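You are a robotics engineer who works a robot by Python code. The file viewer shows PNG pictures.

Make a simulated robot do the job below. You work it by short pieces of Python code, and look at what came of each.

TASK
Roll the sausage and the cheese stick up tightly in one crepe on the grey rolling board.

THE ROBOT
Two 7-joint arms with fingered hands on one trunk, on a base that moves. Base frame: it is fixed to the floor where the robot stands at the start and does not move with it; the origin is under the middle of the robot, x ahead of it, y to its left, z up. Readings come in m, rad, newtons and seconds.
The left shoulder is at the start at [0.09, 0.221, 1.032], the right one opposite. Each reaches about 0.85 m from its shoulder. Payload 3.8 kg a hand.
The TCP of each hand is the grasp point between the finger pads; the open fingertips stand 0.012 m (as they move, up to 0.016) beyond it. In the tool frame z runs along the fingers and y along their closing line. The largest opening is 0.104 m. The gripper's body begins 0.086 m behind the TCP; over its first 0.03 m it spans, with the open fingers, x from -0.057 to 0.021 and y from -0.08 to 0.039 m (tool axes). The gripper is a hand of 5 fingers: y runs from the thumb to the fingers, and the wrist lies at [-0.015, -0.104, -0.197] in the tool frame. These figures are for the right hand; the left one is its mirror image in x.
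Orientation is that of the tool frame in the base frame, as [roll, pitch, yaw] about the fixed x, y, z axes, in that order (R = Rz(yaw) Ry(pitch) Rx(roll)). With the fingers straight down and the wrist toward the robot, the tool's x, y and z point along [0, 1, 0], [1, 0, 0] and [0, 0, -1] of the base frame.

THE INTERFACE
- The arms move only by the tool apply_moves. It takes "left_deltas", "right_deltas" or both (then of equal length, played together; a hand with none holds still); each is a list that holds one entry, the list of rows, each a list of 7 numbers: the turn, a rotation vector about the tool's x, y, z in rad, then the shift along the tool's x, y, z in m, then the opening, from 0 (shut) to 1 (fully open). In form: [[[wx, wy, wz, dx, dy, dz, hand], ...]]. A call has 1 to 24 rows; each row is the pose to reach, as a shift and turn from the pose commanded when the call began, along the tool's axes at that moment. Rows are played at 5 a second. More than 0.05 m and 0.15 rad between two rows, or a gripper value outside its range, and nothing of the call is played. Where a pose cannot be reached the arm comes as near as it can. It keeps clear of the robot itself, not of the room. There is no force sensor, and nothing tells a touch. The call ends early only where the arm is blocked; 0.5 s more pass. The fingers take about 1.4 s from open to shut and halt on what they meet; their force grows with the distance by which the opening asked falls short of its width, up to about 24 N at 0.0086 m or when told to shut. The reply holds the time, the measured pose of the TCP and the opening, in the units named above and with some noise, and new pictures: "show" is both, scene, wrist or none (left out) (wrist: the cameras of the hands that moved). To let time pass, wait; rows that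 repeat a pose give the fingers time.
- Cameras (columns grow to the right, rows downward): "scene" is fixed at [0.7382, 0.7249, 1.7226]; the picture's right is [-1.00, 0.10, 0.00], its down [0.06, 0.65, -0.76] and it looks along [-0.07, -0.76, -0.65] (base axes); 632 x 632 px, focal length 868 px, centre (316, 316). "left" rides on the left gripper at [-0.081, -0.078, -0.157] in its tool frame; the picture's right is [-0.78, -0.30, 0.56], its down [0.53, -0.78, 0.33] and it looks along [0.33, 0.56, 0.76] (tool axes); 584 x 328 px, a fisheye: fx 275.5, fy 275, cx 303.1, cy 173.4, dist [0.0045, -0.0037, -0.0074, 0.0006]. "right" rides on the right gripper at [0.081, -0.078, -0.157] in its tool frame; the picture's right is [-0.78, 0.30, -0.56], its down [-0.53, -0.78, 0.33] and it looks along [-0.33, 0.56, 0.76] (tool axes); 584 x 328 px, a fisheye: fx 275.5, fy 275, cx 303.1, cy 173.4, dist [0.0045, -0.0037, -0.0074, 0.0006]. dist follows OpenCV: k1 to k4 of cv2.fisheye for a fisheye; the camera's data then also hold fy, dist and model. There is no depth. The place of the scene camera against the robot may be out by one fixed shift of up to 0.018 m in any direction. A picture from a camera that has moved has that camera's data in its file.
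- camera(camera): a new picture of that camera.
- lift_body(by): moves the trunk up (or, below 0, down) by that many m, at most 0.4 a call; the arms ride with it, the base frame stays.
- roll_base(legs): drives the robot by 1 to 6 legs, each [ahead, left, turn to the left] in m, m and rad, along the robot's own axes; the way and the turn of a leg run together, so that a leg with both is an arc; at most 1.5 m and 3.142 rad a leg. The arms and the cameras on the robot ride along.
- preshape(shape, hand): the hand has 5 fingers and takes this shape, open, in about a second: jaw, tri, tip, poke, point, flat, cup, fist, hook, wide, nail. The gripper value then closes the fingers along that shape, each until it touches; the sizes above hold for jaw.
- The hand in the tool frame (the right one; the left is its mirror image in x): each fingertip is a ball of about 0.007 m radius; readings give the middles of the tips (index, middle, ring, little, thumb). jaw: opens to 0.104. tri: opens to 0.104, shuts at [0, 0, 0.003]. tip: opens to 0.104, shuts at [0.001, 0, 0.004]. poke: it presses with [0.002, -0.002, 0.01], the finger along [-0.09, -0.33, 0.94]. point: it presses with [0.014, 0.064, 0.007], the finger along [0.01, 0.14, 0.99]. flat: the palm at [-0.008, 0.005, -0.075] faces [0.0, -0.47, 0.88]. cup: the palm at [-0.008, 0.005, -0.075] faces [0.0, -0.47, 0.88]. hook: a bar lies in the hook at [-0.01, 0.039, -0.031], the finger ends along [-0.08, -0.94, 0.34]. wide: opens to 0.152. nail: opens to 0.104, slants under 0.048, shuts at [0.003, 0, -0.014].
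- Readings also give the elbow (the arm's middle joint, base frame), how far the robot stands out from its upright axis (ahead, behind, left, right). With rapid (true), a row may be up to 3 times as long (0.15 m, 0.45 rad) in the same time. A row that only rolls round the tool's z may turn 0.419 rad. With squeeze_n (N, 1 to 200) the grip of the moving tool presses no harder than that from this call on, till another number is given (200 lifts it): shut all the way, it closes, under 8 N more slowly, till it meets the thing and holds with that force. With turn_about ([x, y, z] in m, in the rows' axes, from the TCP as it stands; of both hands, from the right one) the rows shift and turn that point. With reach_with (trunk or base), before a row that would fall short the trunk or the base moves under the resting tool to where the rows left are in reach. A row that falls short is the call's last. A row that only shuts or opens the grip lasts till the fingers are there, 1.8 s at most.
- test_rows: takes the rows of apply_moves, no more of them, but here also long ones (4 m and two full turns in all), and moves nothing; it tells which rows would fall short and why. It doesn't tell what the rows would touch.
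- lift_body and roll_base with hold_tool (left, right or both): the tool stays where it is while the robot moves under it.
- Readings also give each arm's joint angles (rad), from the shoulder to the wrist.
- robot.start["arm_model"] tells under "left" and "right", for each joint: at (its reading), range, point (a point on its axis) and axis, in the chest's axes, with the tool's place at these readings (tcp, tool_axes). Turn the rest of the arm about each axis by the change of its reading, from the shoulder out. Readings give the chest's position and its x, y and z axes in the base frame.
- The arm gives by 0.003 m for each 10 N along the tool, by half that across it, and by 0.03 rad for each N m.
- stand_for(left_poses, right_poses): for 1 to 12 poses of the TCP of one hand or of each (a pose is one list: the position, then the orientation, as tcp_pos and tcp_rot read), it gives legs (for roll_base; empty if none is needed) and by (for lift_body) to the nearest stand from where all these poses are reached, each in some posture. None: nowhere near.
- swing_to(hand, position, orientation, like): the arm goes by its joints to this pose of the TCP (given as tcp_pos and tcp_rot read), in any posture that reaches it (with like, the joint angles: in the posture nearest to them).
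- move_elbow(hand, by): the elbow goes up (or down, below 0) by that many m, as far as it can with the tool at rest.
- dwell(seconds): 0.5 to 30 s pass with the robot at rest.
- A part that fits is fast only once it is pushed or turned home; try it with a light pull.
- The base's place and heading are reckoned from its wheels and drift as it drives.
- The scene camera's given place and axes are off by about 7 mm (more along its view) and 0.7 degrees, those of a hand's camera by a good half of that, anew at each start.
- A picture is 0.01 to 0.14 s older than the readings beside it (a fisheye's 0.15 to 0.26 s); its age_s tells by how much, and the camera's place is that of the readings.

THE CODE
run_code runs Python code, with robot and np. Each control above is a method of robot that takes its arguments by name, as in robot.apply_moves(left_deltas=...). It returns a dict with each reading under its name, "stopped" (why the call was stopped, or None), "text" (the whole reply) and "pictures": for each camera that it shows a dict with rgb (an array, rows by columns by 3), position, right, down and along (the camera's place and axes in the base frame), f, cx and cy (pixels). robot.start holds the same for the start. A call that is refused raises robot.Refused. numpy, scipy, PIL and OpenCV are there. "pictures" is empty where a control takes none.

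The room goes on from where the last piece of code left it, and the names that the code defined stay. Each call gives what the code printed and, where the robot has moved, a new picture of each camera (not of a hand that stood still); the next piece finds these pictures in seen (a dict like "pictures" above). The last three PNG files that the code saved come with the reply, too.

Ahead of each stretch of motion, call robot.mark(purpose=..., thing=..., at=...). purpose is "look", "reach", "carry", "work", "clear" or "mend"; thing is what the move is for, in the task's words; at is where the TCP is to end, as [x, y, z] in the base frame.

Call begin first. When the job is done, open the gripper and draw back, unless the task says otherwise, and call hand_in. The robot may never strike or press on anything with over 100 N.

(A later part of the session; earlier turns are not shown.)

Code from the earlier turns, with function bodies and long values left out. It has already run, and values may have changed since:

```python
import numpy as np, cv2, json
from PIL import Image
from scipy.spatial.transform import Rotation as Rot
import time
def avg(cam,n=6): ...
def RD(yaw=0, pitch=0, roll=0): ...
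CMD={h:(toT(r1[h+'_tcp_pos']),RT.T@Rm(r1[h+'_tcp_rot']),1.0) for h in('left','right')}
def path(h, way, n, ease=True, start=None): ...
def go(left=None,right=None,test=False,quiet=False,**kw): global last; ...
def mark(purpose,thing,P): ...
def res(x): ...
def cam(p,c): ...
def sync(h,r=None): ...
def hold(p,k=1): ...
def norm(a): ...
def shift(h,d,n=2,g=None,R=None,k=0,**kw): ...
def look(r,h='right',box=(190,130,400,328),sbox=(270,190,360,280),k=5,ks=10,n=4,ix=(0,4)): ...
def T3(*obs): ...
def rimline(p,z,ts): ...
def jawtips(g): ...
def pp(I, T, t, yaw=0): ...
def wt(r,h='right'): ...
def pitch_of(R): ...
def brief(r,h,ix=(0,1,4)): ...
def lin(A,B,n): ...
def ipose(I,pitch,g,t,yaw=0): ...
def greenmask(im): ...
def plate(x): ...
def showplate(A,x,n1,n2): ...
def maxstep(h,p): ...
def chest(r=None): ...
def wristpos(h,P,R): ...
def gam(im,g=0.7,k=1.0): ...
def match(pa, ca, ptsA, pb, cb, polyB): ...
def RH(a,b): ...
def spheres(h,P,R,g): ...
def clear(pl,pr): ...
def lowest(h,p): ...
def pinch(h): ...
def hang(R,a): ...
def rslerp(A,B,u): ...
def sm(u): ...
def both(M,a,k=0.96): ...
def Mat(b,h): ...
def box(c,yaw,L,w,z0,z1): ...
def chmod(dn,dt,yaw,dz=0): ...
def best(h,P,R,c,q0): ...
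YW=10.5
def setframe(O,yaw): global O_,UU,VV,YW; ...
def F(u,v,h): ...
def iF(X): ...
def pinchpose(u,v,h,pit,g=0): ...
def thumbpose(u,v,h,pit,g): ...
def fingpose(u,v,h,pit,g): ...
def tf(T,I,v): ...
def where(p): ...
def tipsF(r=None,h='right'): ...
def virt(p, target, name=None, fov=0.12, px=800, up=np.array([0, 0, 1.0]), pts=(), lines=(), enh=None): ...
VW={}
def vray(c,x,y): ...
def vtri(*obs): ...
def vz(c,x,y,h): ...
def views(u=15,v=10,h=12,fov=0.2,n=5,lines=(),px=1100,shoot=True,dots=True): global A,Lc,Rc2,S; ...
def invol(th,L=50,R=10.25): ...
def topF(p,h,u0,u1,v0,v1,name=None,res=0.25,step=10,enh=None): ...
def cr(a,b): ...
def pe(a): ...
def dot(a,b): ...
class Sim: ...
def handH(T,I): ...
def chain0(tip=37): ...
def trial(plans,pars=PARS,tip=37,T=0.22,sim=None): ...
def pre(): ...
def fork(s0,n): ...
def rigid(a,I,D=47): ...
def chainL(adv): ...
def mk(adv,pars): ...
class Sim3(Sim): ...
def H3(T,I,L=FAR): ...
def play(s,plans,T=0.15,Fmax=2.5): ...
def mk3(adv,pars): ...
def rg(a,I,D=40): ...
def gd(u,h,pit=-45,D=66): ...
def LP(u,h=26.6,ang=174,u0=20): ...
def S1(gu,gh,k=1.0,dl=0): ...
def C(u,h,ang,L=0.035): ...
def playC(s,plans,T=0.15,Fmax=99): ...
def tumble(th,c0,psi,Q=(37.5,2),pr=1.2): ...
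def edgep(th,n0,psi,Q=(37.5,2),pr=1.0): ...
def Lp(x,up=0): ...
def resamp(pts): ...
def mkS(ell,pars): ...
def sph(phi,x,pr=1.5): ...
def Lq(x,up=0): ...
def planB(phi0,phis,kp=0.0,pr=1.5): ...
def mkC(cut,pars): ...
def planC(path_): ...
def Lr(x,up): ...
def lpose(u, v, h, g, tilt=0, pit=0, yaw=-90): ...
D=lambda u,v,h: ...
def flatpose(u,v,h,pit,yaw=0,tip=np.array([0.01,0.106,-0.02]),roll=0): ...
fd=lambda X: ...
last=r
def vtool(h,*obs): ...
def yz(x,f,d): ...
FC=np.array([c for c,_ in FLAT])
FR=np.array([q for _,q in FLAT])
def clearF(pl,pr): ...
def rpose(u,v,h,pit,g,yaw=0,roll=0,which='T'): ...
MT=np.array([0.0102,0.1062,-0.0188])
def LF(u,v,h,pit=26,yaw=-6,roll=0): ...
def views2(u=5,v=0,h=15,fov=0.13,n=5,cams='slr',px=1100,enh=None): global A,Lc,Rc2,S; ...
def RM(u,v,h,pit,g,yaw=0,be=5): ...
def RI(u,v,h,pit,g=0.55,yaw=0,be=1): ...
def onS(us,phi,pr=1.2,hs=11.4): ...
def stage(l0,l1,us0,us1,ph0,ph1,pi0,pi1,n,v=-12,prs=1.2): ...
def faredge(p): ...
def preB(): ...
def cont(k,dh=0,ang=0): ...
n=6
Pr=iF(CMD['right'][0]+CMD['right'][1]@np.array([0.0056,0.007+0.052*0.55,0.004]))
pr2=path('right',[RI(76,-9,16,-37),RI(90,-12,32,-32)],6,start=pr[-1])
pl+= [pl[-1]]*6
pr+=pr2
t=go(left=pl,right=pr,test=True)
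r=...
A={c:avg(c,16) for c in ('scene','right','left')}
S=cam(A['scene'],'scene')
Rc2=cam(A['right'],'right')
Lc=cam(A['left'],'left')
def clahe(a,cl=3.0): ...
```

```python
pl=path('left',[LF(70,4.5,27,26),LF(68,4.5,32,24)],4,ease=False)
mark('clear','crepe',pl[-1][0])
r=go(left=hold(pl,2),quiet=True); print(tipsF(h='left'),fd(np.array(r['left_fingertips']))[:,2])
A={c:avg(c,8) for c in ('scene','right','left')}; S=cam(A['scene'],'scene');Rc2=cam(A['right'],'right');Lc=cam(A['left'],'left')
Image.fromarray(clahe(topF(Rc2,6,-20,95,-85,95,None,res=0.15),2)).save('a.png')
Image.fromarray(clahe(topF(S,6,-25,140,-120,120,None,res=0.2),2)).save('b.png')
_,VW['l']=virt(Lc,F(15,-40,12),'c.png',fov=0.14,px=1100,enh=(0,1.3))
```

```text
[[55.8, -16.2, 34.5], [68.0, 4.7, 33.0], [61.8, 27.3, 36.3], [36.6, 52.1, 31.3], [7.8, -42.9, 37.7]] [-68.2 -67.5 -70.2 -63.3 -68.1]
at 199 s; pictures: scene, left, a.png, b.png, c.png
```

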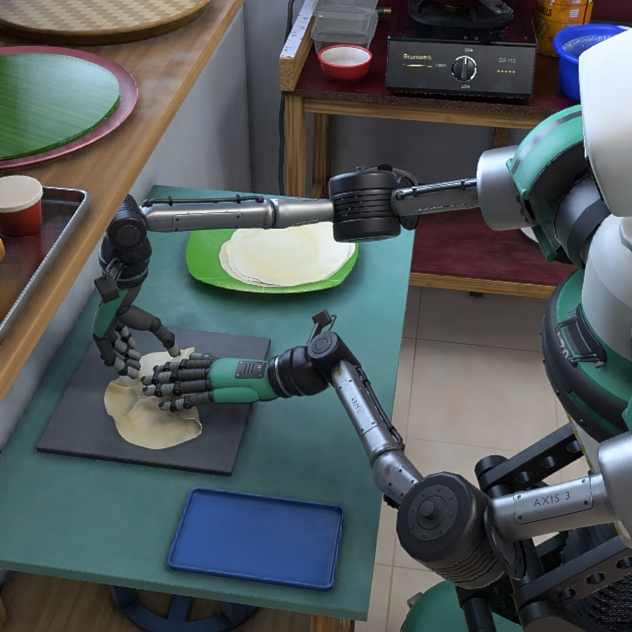

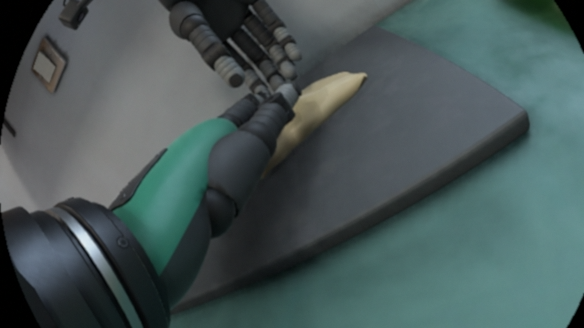

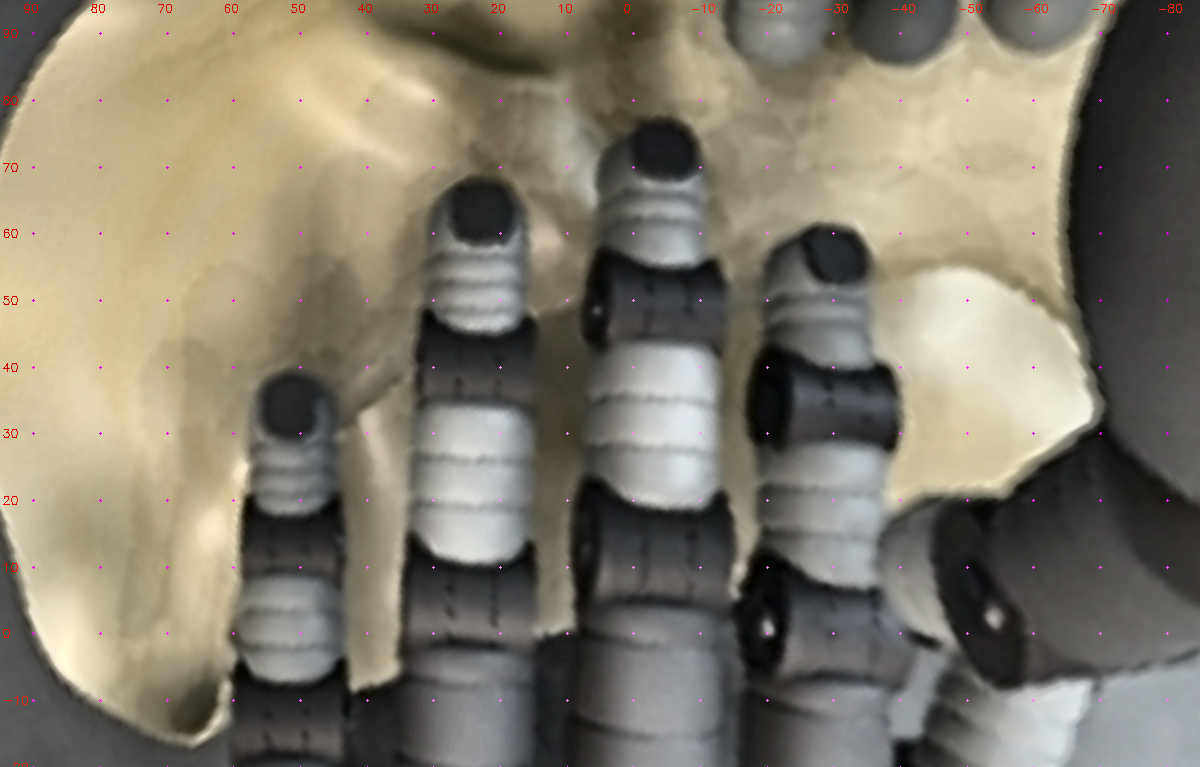

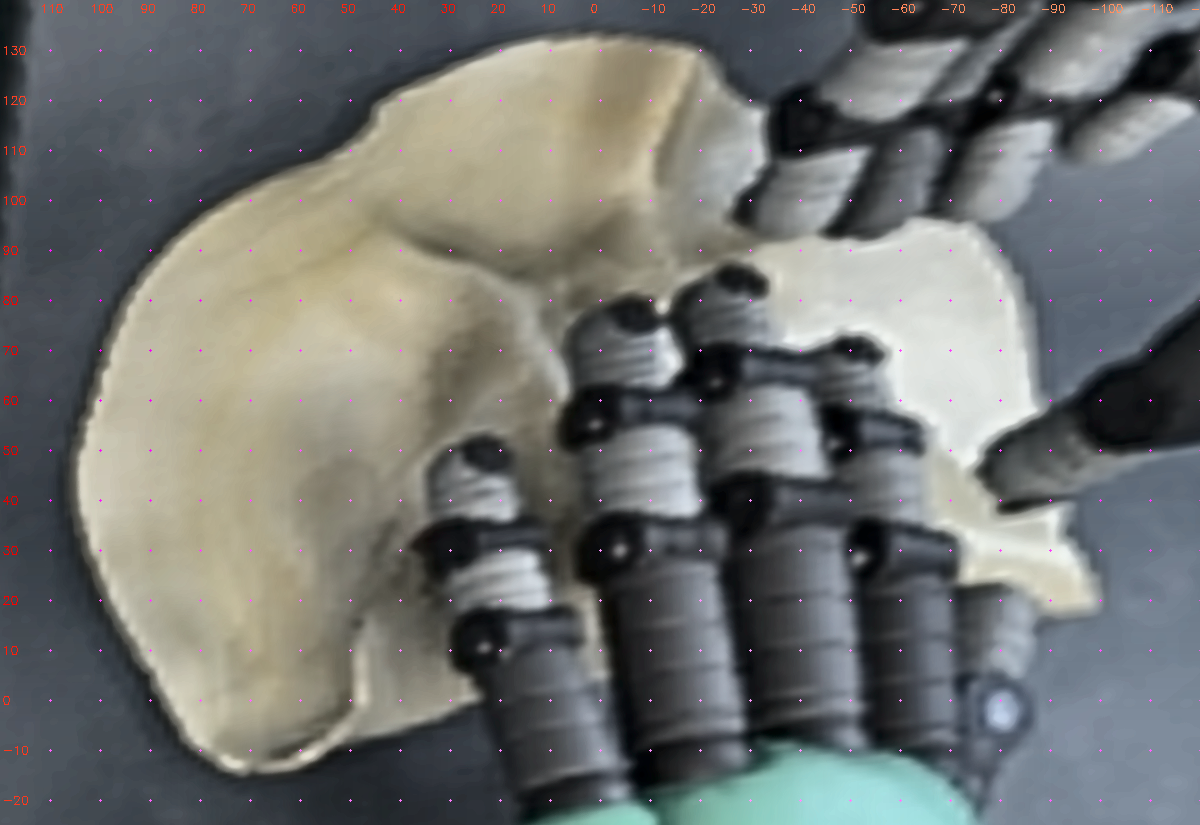

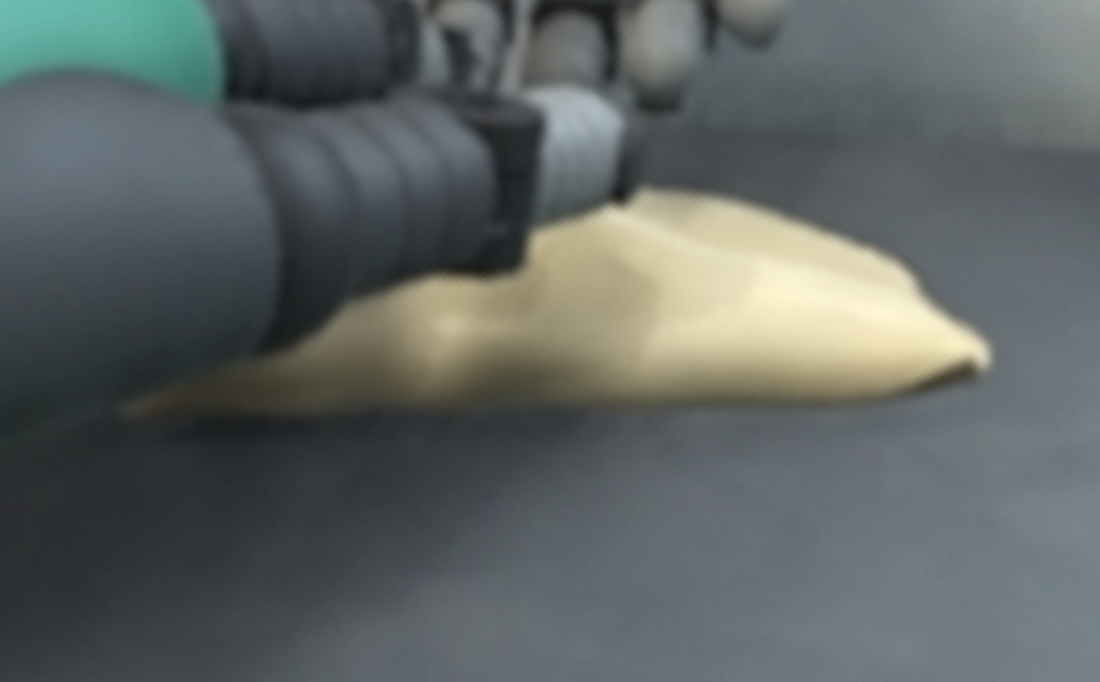

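```python
pl=path('left',[LF(45,4,38,23),LF(-12,2,44,21,-3)],7)
mark('clear','crepe',pl[-1][0])
r=go(left=hold(pl,1),quiet=True); print(tipsF(h='left'))
A={c:avg(c,8) for c in ('scene','right','left')}; S=cam(A['scene'],'scene');Rc2=cam(A['right'],'right');Lc=cam(A['left'],'left')
Image.fromarray(clahe(topF(Rc2,10,-25,95,-85,95,None,res=0.15),1.5)).save('a.png')
_,VW['s']=virt(S,F(30,0,10),'b.png',fov=0.2,px=1200,enh=(60,1.5))
_,VW['l']=virt(Lc,F(15,-20,12),'c.png',fov=0.17,px=1100,enh=(0,1.3))
```

```text
[[-22.3, -20.6, 49.5], [-11.1, 0.9, 47.4], [-18.1, 23.2, 51.0], [-44.7, 46.8, 47.2], [-68.8, -49.3, 55.1]]
at 201 s; pictures: scene, left, a.png, b.png, c.png
```

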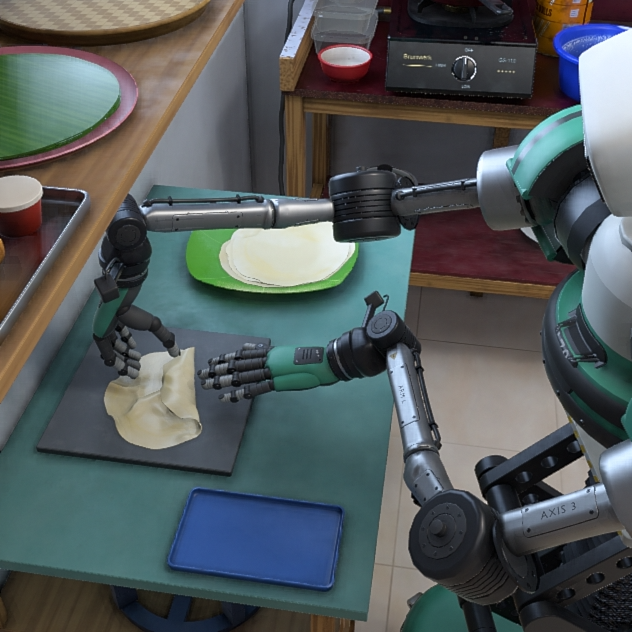

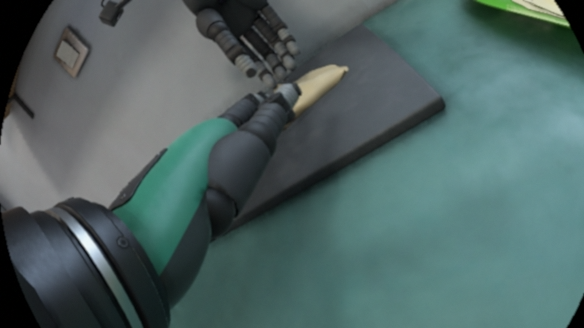

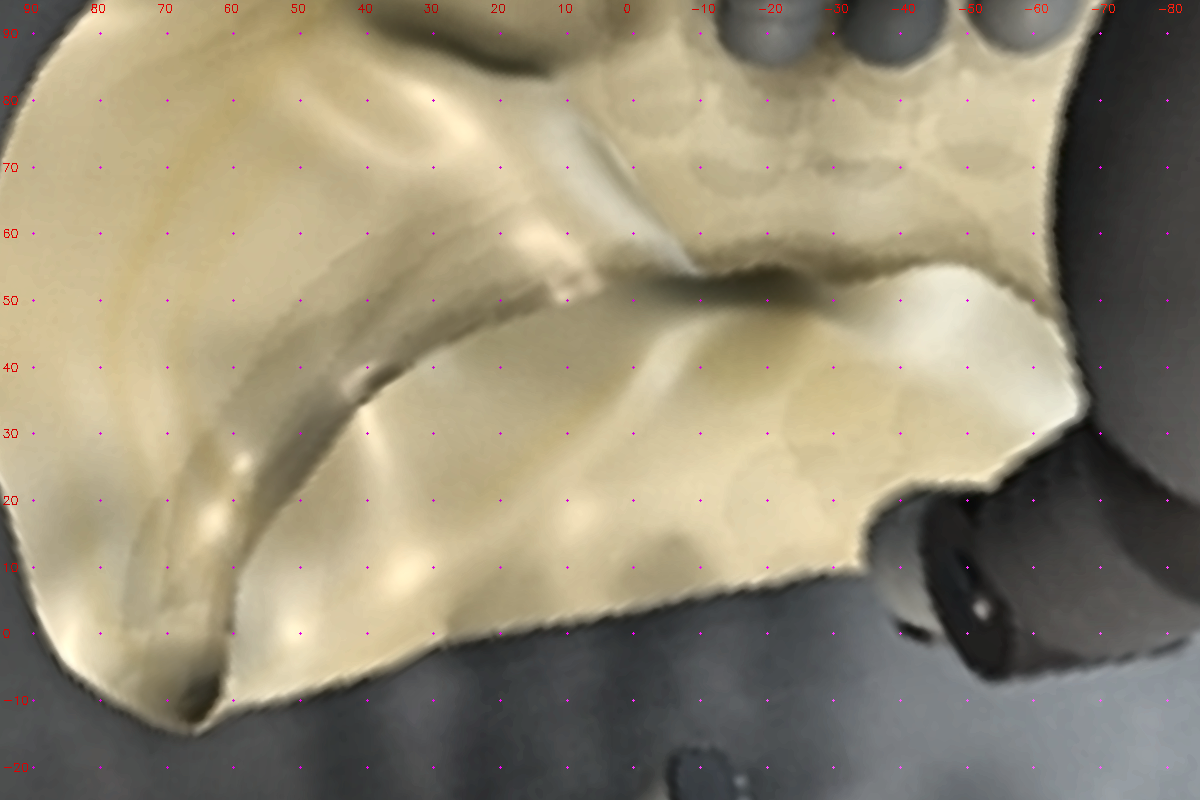

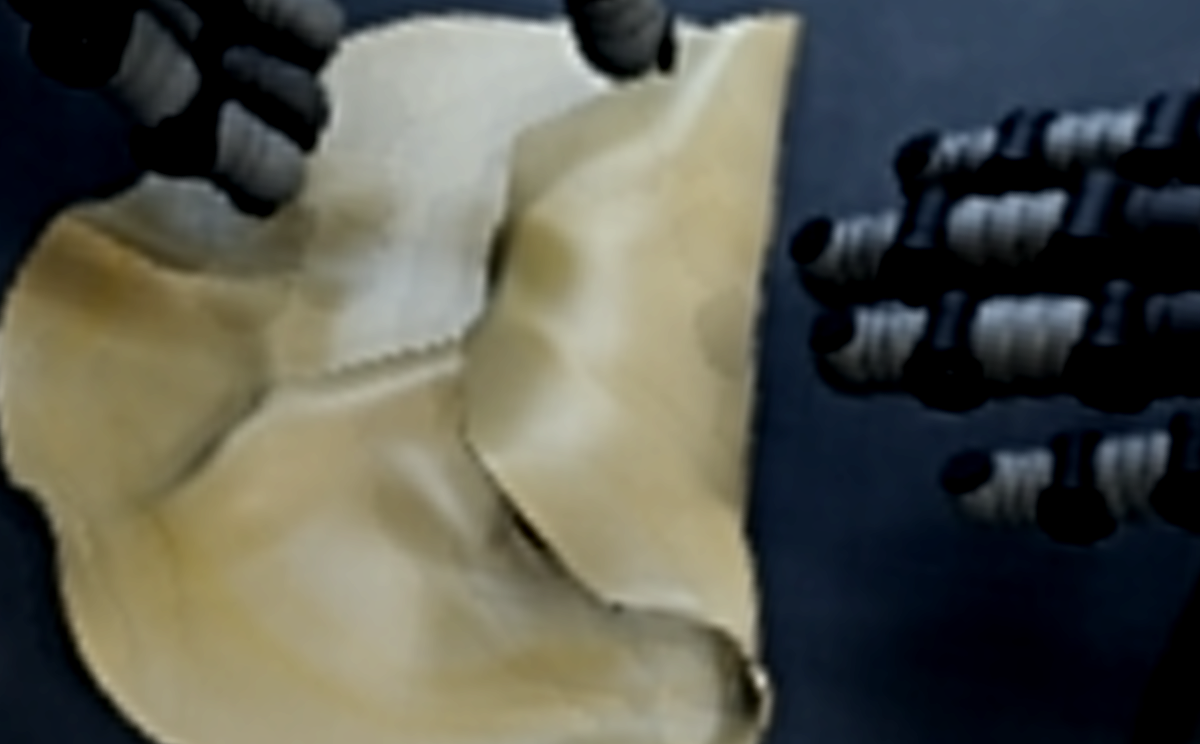

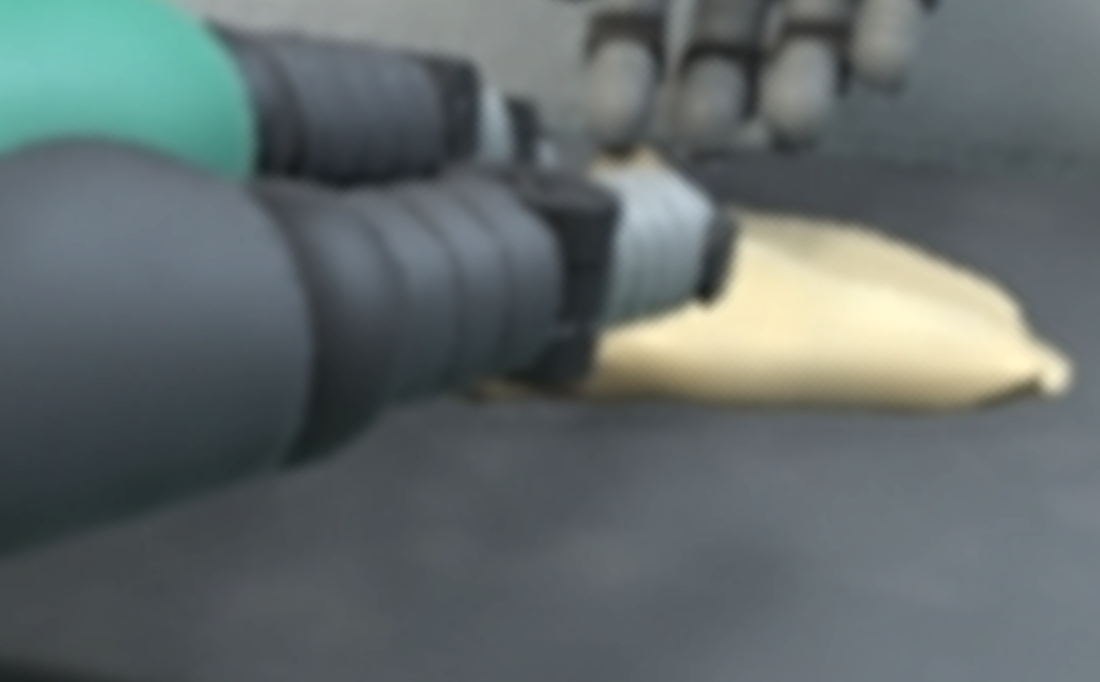

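```python
F2=(O_.copy(),YW); setframe(F(4,0,0),17.9); FB=(O_.copy(),YW); print(O_)
Image.fromarray(clahe(topF(Rc2,10,-25,95,-85,95,None,res=0.15),1.5)).save('a.png')
def RJ(u,v,h,pit,g,yaw=0,be=2):  # midpoint between tip centres
    R=RD(YW+yaw,pit)@Rot.from_euler('y',be,degrees=True).as_matrix(); return (F(u,v,h)-R@np.array([0,0,0.004]),R,g)
GA=RJ(24,2,34,2,0.55); GB=RJ(24,2,11.0,4,0.55)
setframe((0.818,0.012),5.0); FT_=(O_.copy(),YW)
WL2=LF(-62,2,46,17,-6); GE=RJ(22,2,11.5,3,0.3)
setframe(*FB)
pr=path('right',[RJ(50,-2,52,-20,0.55,-6),RJ(26,2,46,-3,0.55),GA],10)
pl=path('left',[WL2],6); pl+=[pl[-1]]*4
print(maxstep('right',pr),maxstep('left',pl),[clearF(a,b)[0] for a,b in zip(pl,pr)],clearF(WL2,GB),clearF(WL2,GE))
t=go(left=pl,right=pr,test=True)
ch=chest();qL=np.array(last['left_joint angles']);qR=np.array(last['right_joint angles'])
def armclear(pl_,pr_):
    a=best('left',*pl_[:2],ch,qL)[4];b=best('right',*pr_[:2],ch,qR)[4]
    def cap(pts,w): return np.vstack([np.linspace(pts[3],w,12)])
    La=np.vstack([cap(a,wristpos('left',*pl_[:2])),pl_[0]+FC@pl_[1].T]);Lr_=np.r_[np.full(12,0.045),FR]
    B_,rb=spheres('right',*pr_);Ra=np.vstack([cap(b,wristpos('right',*pr_[:2])),B_]);Rr_=np.r_[np.full(12,0.045),rb]
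    Dd=np.linalg.norm(La[:,None]-Ra[None],axis=2)-Lr_[:,None]-Rr_[None];i=np.unravel_index(Dd.argmin(),Dd.shape);return round(float(Dd.min()),3),i,a[3].round(2),b[3].round(2)
print(armclear(WL2,GA),armclear(WL2,GB),armclear(WL2,GE))
```

```text
[0.852  0.0243 0.    ]
(np.float64(0.008349949836545198), 0.08435162248404257) (np.float64(0.018853956884555146), 0.026208378851034768) [0.0421, 0.0513, 0.0644, 0.0769, 0.0831, 0.0801, 0.0708, 0.065, 0.0612, 0.0579] (0.0488, 9, 18) (0.0196, 9, 18)
every row is in reach
left fingertips at the last pose, as now bent (base frame): [[0.721, -0.197, 0.88], [0.736, -0.178, 0.878], [0.735, -0.154, 0.882], [0.713, -0.127, 0.881], [0.67, -0.213, 0.89]]
right fingertips at the last pose, as now bent (base frame): [[0.892, -0.175, 0.865], [0.893, -0.191, 0.865], [0.894, -0.208, 0.868], [0.897, -0.222, 0.879], [0.821, -0.184, 0.864]]
(0.058, (np.int64(21), np.int64(30)), array([0.38, 0.31, 0.9 ]), array([ 0.56, -0.27,  1.03])) (0.049, (np.int64(21), np.int64(30)), array([0.38, 0.31, 0.9 ]), array([ 0.56, -0.27,  1.02])) (0.02, (np.int64(21), np.int64(30)), array([0.38, 0.31, 0.9 ]), array([ 0.56, -0.3 ,  1.06]))
at 201 s; pictures: scene, a.png
```

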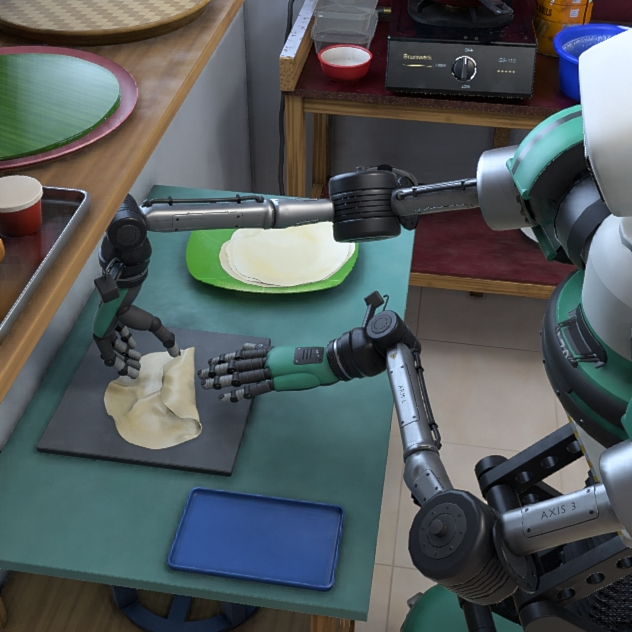

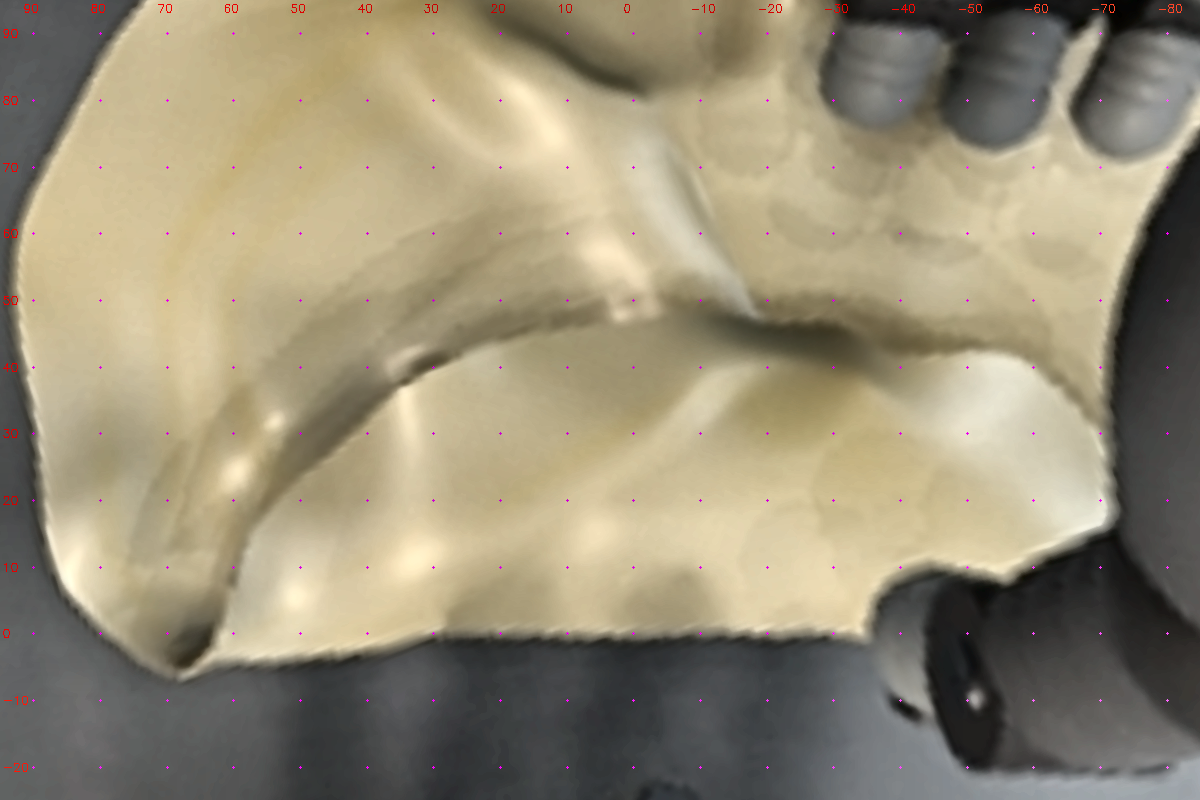

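```python
views2(30,-5,12,fov=0.16,cams='slr')
print(tipsF(last,'right')); print(tipsF(last,'left'))
print([where(p) for p in (GA,GB,GE)])
```

```text
[[82.8, -29.0, 31.3], [79.9, -45.5, 30.1], [78.7, -62.0, 33.6], [83.6, -78.4, 43.3], [22.5, -23.1, 69.7]]
[[-29.5, -15.5, 49.5], [-14.7, 3.6, 47.4], [-17.6, 26.8, 51.0], [-39.4, 54.8, 47.2], [-80.5, -35.4, 55.1]]
[(array([-12.1,   2. ,  33.2]), array([59.6,  2. , 34.8]), np.float64(2.0), 0.55), (array([-12.,   2.,   9.]), array([59.5,  2. , 13.1]), np.float64(4.0), 0.55), (array([-36.7,   0.9,  10.8]), array([ 7.8, -9.3, 12.3]), np.float64(3.0), 0.3)]
at 201 s; pictures: a.png, b.png, c.png
```

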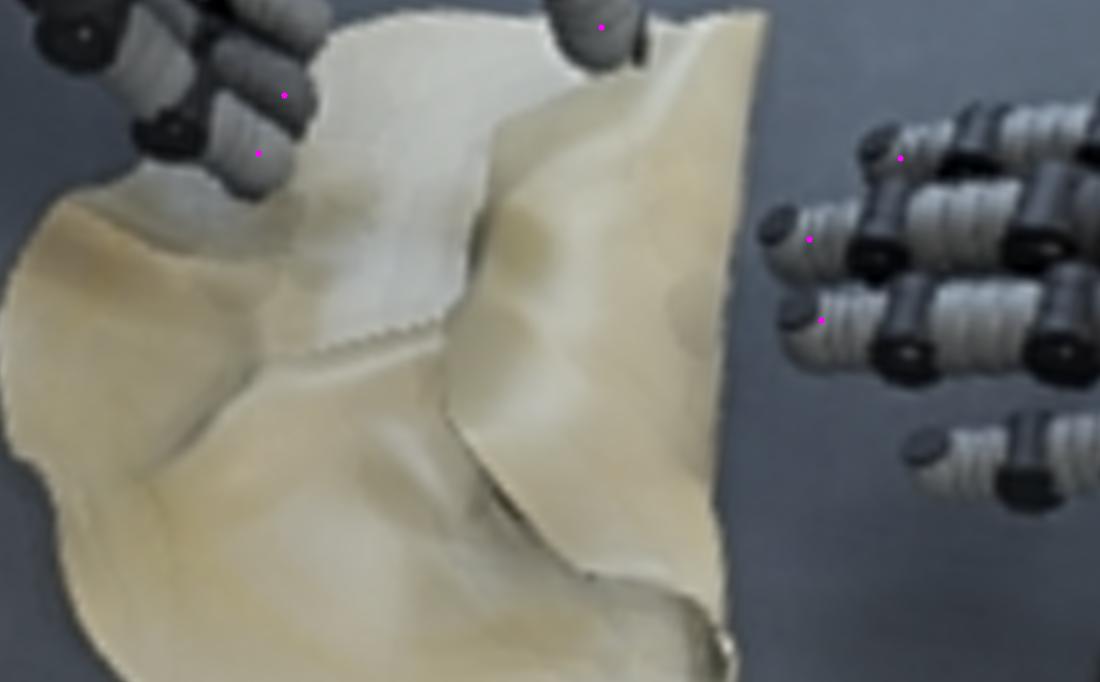

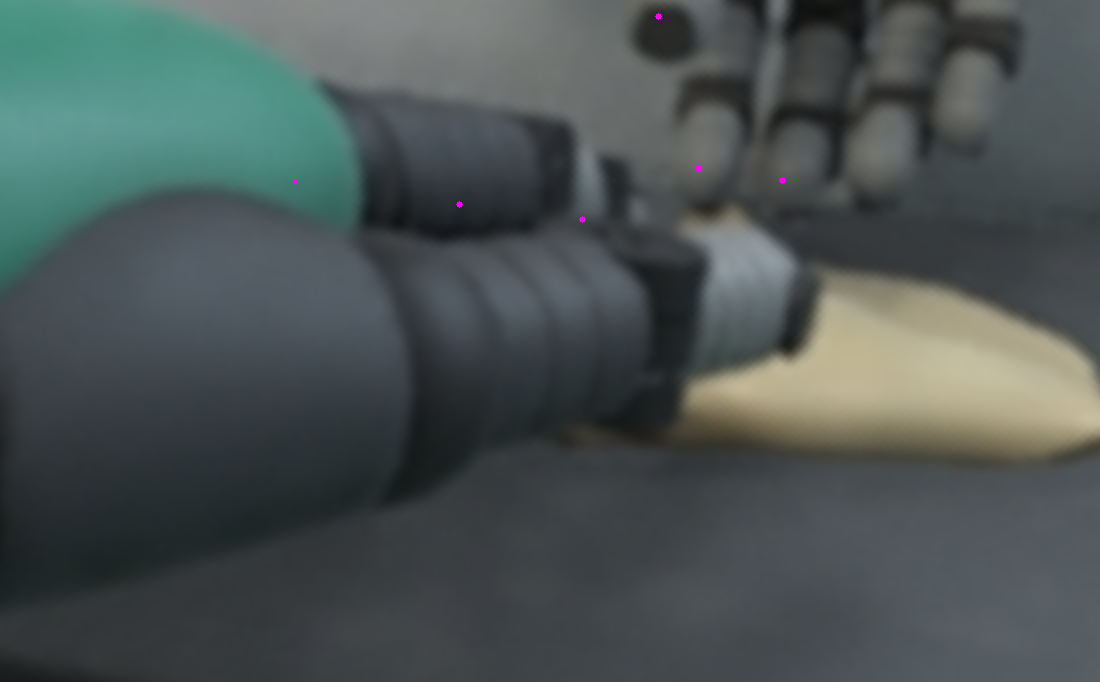

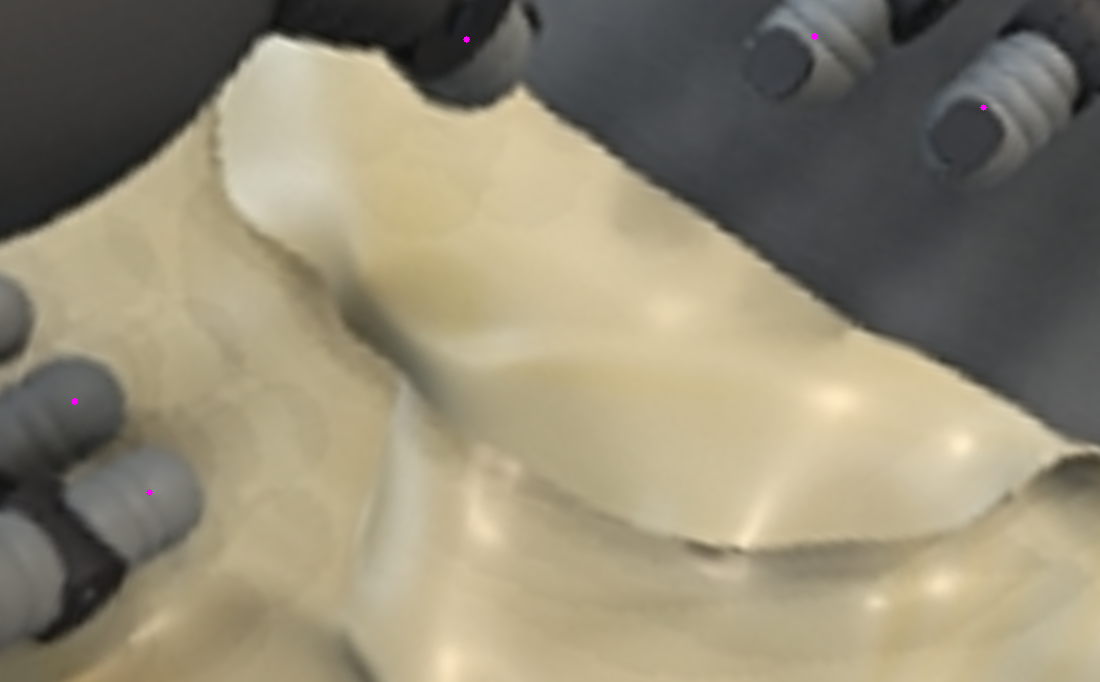

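```python
Image.fromarray(S['rgb'].astype(np.uint8)).resize((1100,1100),Image.BICUBIC).save('a.png')
topF(S,3,-90,190,-130,150,'b.png',res=0.28,step=20)
t=go(left=pl,right=pr,test=True)
for a,b in zip(pl,pr): print(where(b), iF(a[0]+a[1]@MT), clearF(a,b))
```

```text
every row is in reach
left fingertips at the last pose, as now bent (base frame): [[0.721, -0.197, 0.88], [0.736, -0.178, 0.878], [0.735, -0.154, 0.882], [0.713, -0.127, 0.881], [0.67, -0.213, 0.89]]
right fingertips at the last pose, as now bent (base frame): [[0.892, -0.175, 0.865], [0.893, -0.191, 0.865], [0.894, -0.208, 0.868], [0.897, -0.222, 0.879], [0.821, -0.184, 0.864]]
(array([ 21.8, -17.2,  69.9]), array([ 82.4, -27.5,  32.9]), np.float64(-30.3), np.float64(0.55)) [-23.5   5.8  44.2] (0.0421, 9, 16)
(array([21.4, -9.9, 68.8]), array([ 83.8, -19.4,  34.9]), np.float64(-27.6), np.float64(0.55)) [-37.8   7.5  44.6] (0.0513, 9, 16)
(array([19.9, -2.2, 67.1]), array([ 84.5, -10.6,  37.2]), np.float64(-23.9), np.float64(0.55)) [-55.6   9.7  45. ] (0.0644, 9, 16)
(array([16. ,  1.6, 64.6]), array([82.9, -5.3, 39.6]), np.float64(-19.7), np.float64(0.55)) [-73.4  11.8  45.5] (0.0769, 9, 16)
(array([ 8.8,  2.1, 61.3]), array([77.6, -3. , 41.8]), np.float64(-15.1), np.float64(0.55)) [-87.8  13.5  45.8] (0.0831, 9, 17)
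(array([ 0.3,  2.5, 57.2]), array([70.6, -0.7, 43.2]), np.float64(-10.6), np.float64(0.55)) [-96.1  14.5  46. ] (0.0801, 9, 17)
(array([-6.6,  2.4, 52.6]), array([64.5,  1. , 43.8]), np.float64(-6.3), np.float64(0.55)) [-96.1  14.5  46. ] (0.0708, 9, 17)
(array([-10.2,   2. ,  48. ]), array([61.4,  2. , 43.7]), np.float64(-2.7), np.float64(0.55)) [-96.1  14.5  46. ] (0.065, 9, 17)
(array([-11.6,   2. ,  39.8]), array([60.1,  2.1, 39.1]), np.float64(0.2), np.float64(0.55)) [-96.1  14.5  46. ] (0.0612, 9, 17)
(array([-12.1,   2. ,  33.2]), array([59.6,  2. , 34.8]), np.float64(2.0), np.float64(0.55)) [-96.1  14.5  46. ] (0.0579, 9, 18)
at 201 s; pictures: scene, a.png, b.png
```

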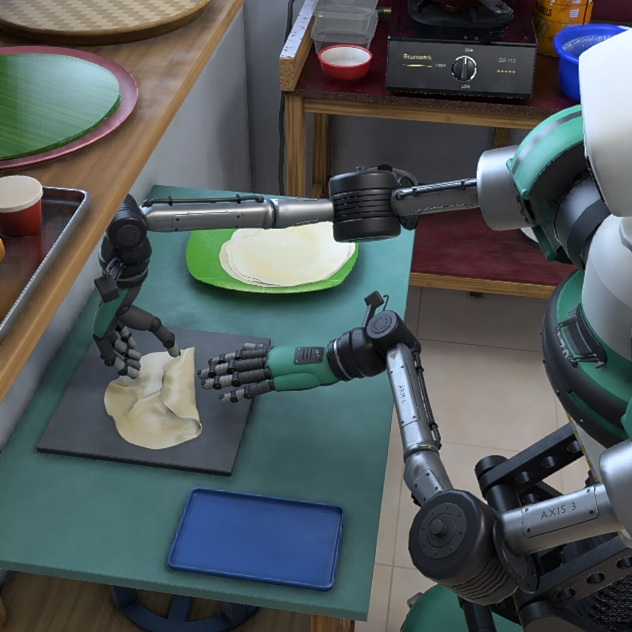

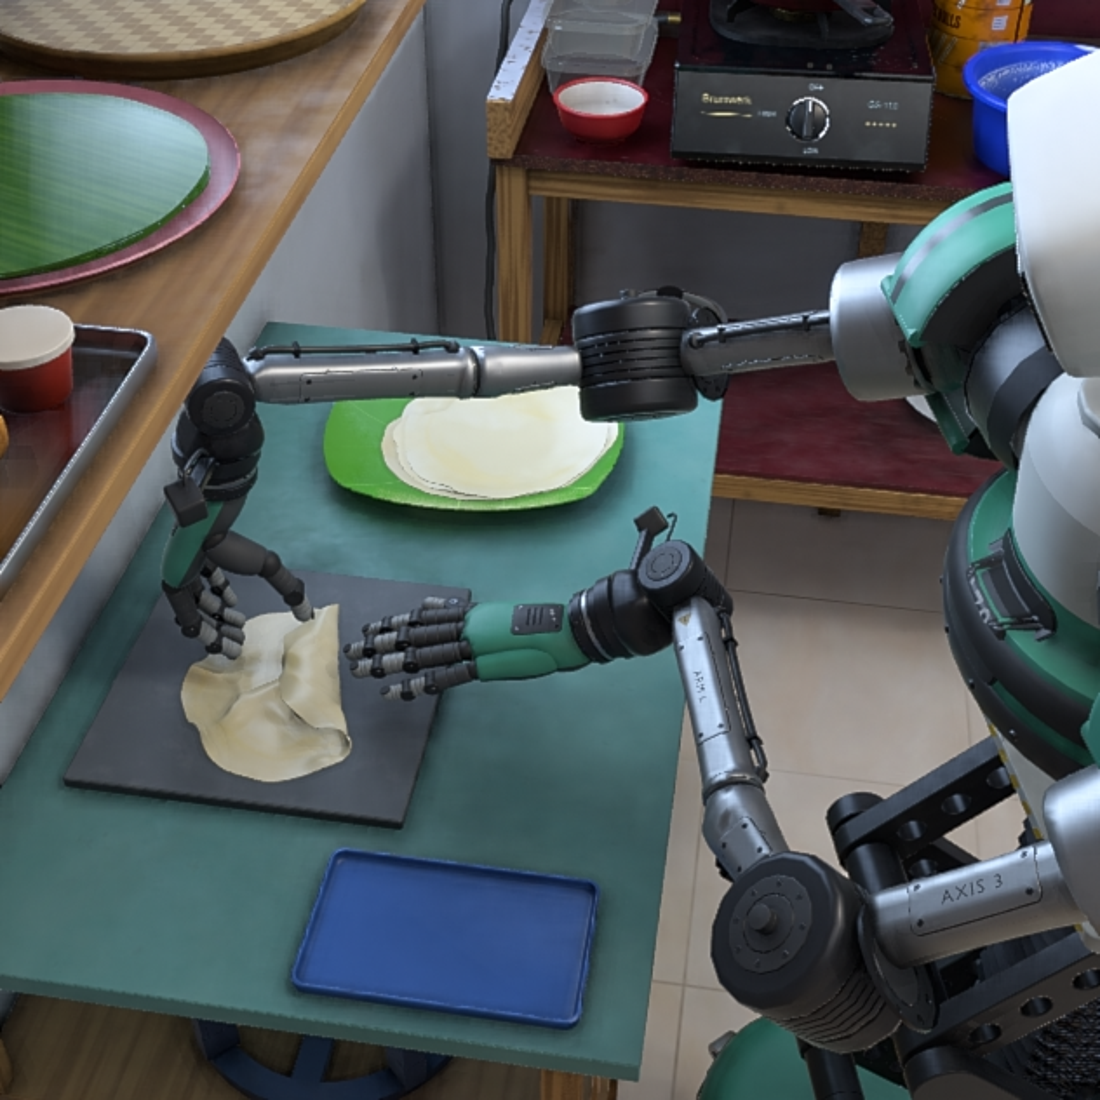

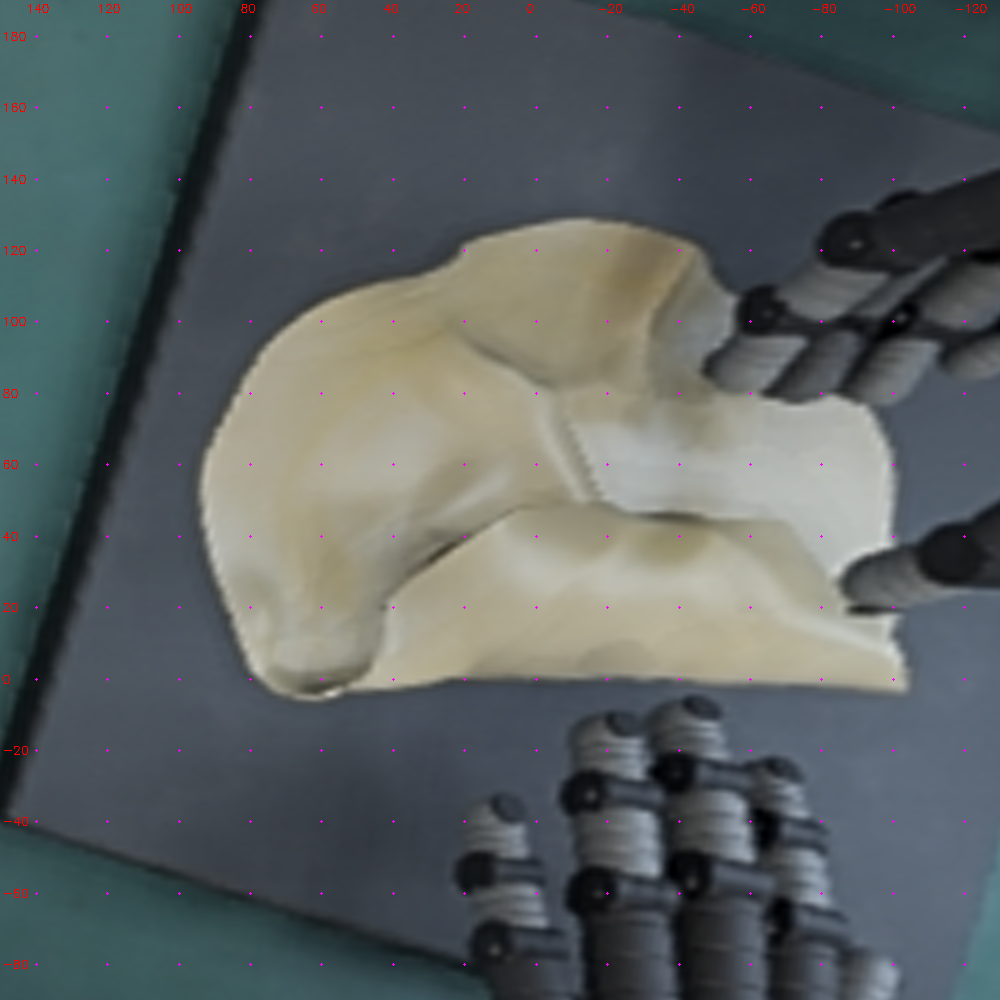

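```python
def mkNow(pars,tip=47):
    pts=[(128,1),(7,1)]+[(7-7.0*np.sin(a),8.3-7.3*np.cos(a)) for a in np.linspace(0,np.radians(165),14)[1:]]+[(26.5,20.3),(29,20.6),(33,19.8),(36.5,17),(tip-3,7),(tip,3.2)]
    return Sim3(pars,resamp(pts),np.array([0.029,0.0108]),np.array([0.0125,0.0083]))
PARS2=[{'Lg':0.012,'mb':0.8,'mf':0.8,'mcc':0.8,'msc':0.8},{'Lg':0.015,'mb':0.3},{'Lg':0.015,'mb':0.4,'mf':0.4,'mcc':0.4,'msc':0.4,'mh':1.0},{'Lg':0.02,'mb':0.4,'mf':1,'mcc':1,'msc':1}]
def JW(u,h,pit,w,L=(-60,40,164)):
    a=np.radians(pit);y=np.array([np.cos(a),np.sin(a)]);c=np.array([u,h])
    return [C(*(c-y*w/2),105+pit),C(*(c+y*w/2),72+pit),C(*L,L=0.06)]
s0=mkNow(PARS2); print(s0.N,s0.ds,s0.ms,s0.mc)
t0=time.time()
plan=[JW(24,34,2,71),JW(24,11,4,71),JW(22,11,4,54),JW(22,11,4,44),JW(22,17,-15,44),JW(26,24,-35,44),JW(30,29,-55,44),JW(30,29,-55,44,L=(8,22,164)),JW(32,36,-55,58,L=(12,24,164)),JW(55,45,-50,66,L=(16,27,164)),JW(75,60,-40,66,L=(26,32,164)),JW(90,80,-30,66,L=(42,34,164)),JW(90,80,-30,66,L=(58,31,164)),JW(90,80,-30,66,L=(58,50,164))]
s=playC(fork(s0,1),[plan],T=0.2,Fmax=3); s.pic('a.png',frs=range(0,7),x0=-20,x1=90,hh=62,k=1.8); s.pic('b.png',frs=range(7,13),x0=-10,x1=120,hh=62,k=1.8); print(time.time()-t0)
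```

```text
48 0.004 0.02 0.014
35.08412051200867
at 201 s; pictures: a.png, b.png
```

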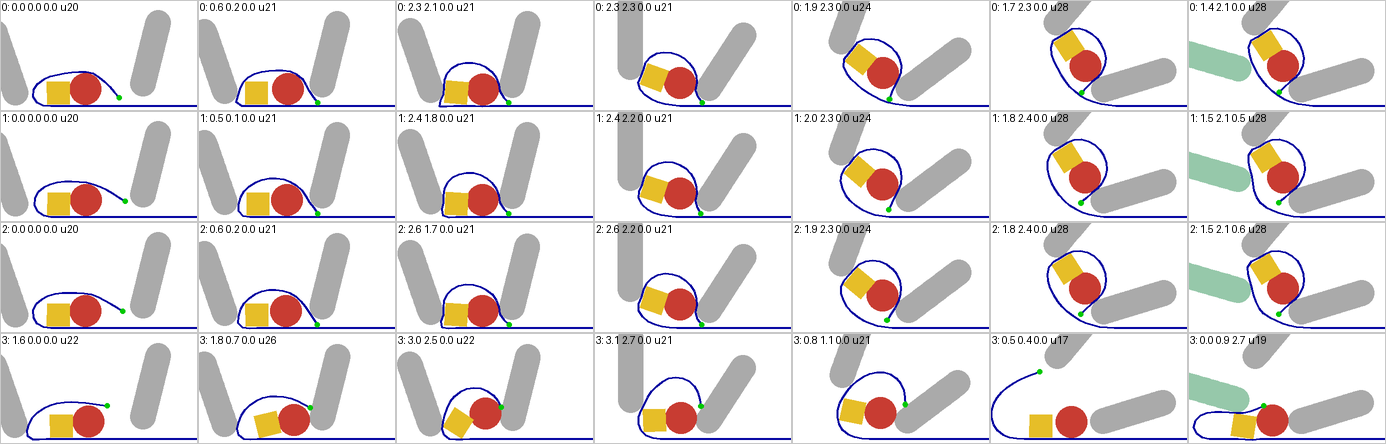

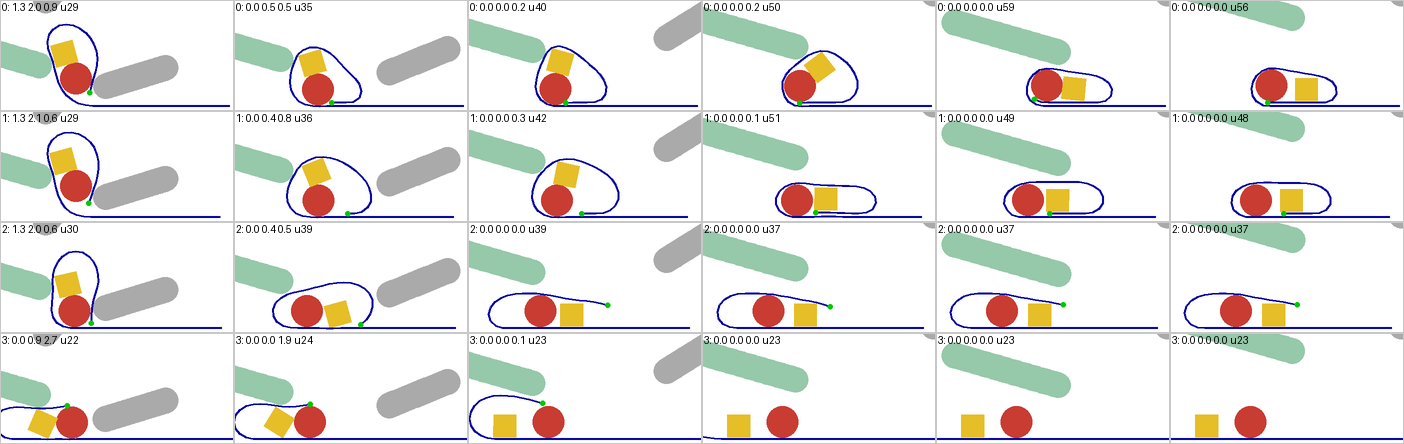

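```python
PARS2=[{'Lg':0.011,'mb':0.8,'mf':0.8,'mcc':0.8,'msc':0.8},{'Lg':0.012,'mb':0.3},{'Lg':0.012,'mb':0.4,'mf':0.4,'mcc':0.4,'msc':0.4,'mh':1.0},{'Lg':0.012,'mb':0.4,'mf':1,'mcc':1,'msc':1}]
s0=mkNow(PARS2)
def LO(u,h,ang=164): return [C(-50,150,105),C(150,150,72),C(u,h,ang,L=0.08)]
t0=time.time()
sl=np.tan(np.radians(16))
plan=[LO(34,34),LO(34,26.5)]+[LO(34+2*d,26.5-d*sl*1.0+ (2*min(d/15,1))) for d in (6,12,18,24,30,36,42)]+[LO(118,40)]
plan2=[LO(34,34,174),LO(34,26.5,174)]+[LO(34+2*d,26.5-d*0.1+ (2*min(d/15,1)),174) for d in (6,12,18,24,30,36,42)]+[LO(118,40,174)]
s=playC(fork(s0,2),[plan,plan2],T=0.2); s.pic('a.png',x0=-40,x1=50,hh=45,k=1.9,follow=True); print(time.time()-t0)
```

```text
30.484434843063354
at 201 s; pictures: a.png
```

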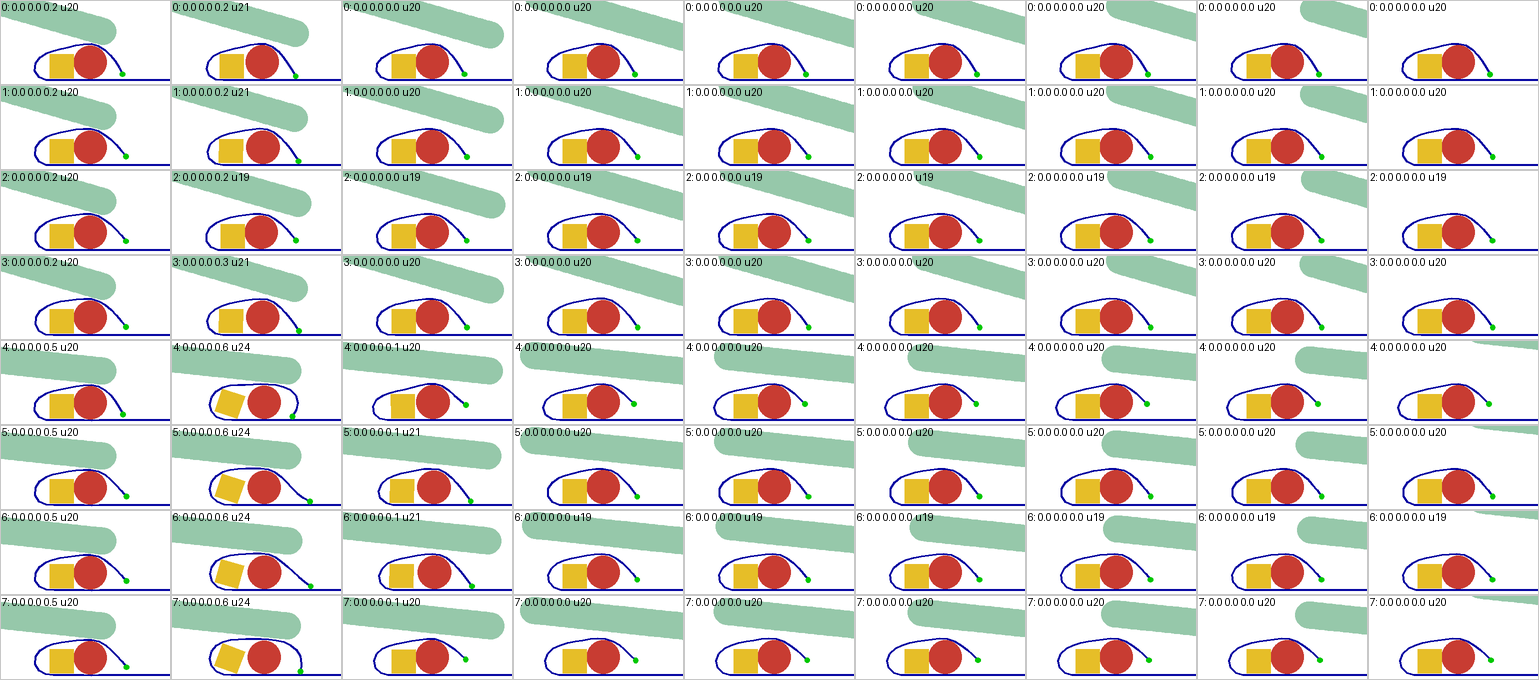

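```python
def strokeplan(ang,press,ds=(5,10,15,20,25,30,36,42),u0=34,us=29,hs=10.8,up=1.5):
    a=np.radians(180-ang); h0=hs+(17.75-press-np.sin(a)*(u0-us))/np.cos(a)
    k=1+np.cos(a)
    return [LO(u0,h0+8,ang),LO(u0,h0,ang)]+[LO(u0+k*d,h0-d*np.sin(a)+up*min(d/20,1),ang) for d in ds]+[LO(u0+k*ds[-1],45,ang)]
t0=time.time()
s=playC(fork(s0,2),[strokeplan(164,3.5),strokeplan(174,3.5)],T=0.2); s.pic('a.png',x0=-40,x1=45,hh=42,k=1.85,follow=True); print(time.time()-t0)
```

```text
34.22981643676758
at 201 s; pictures: a.png
```

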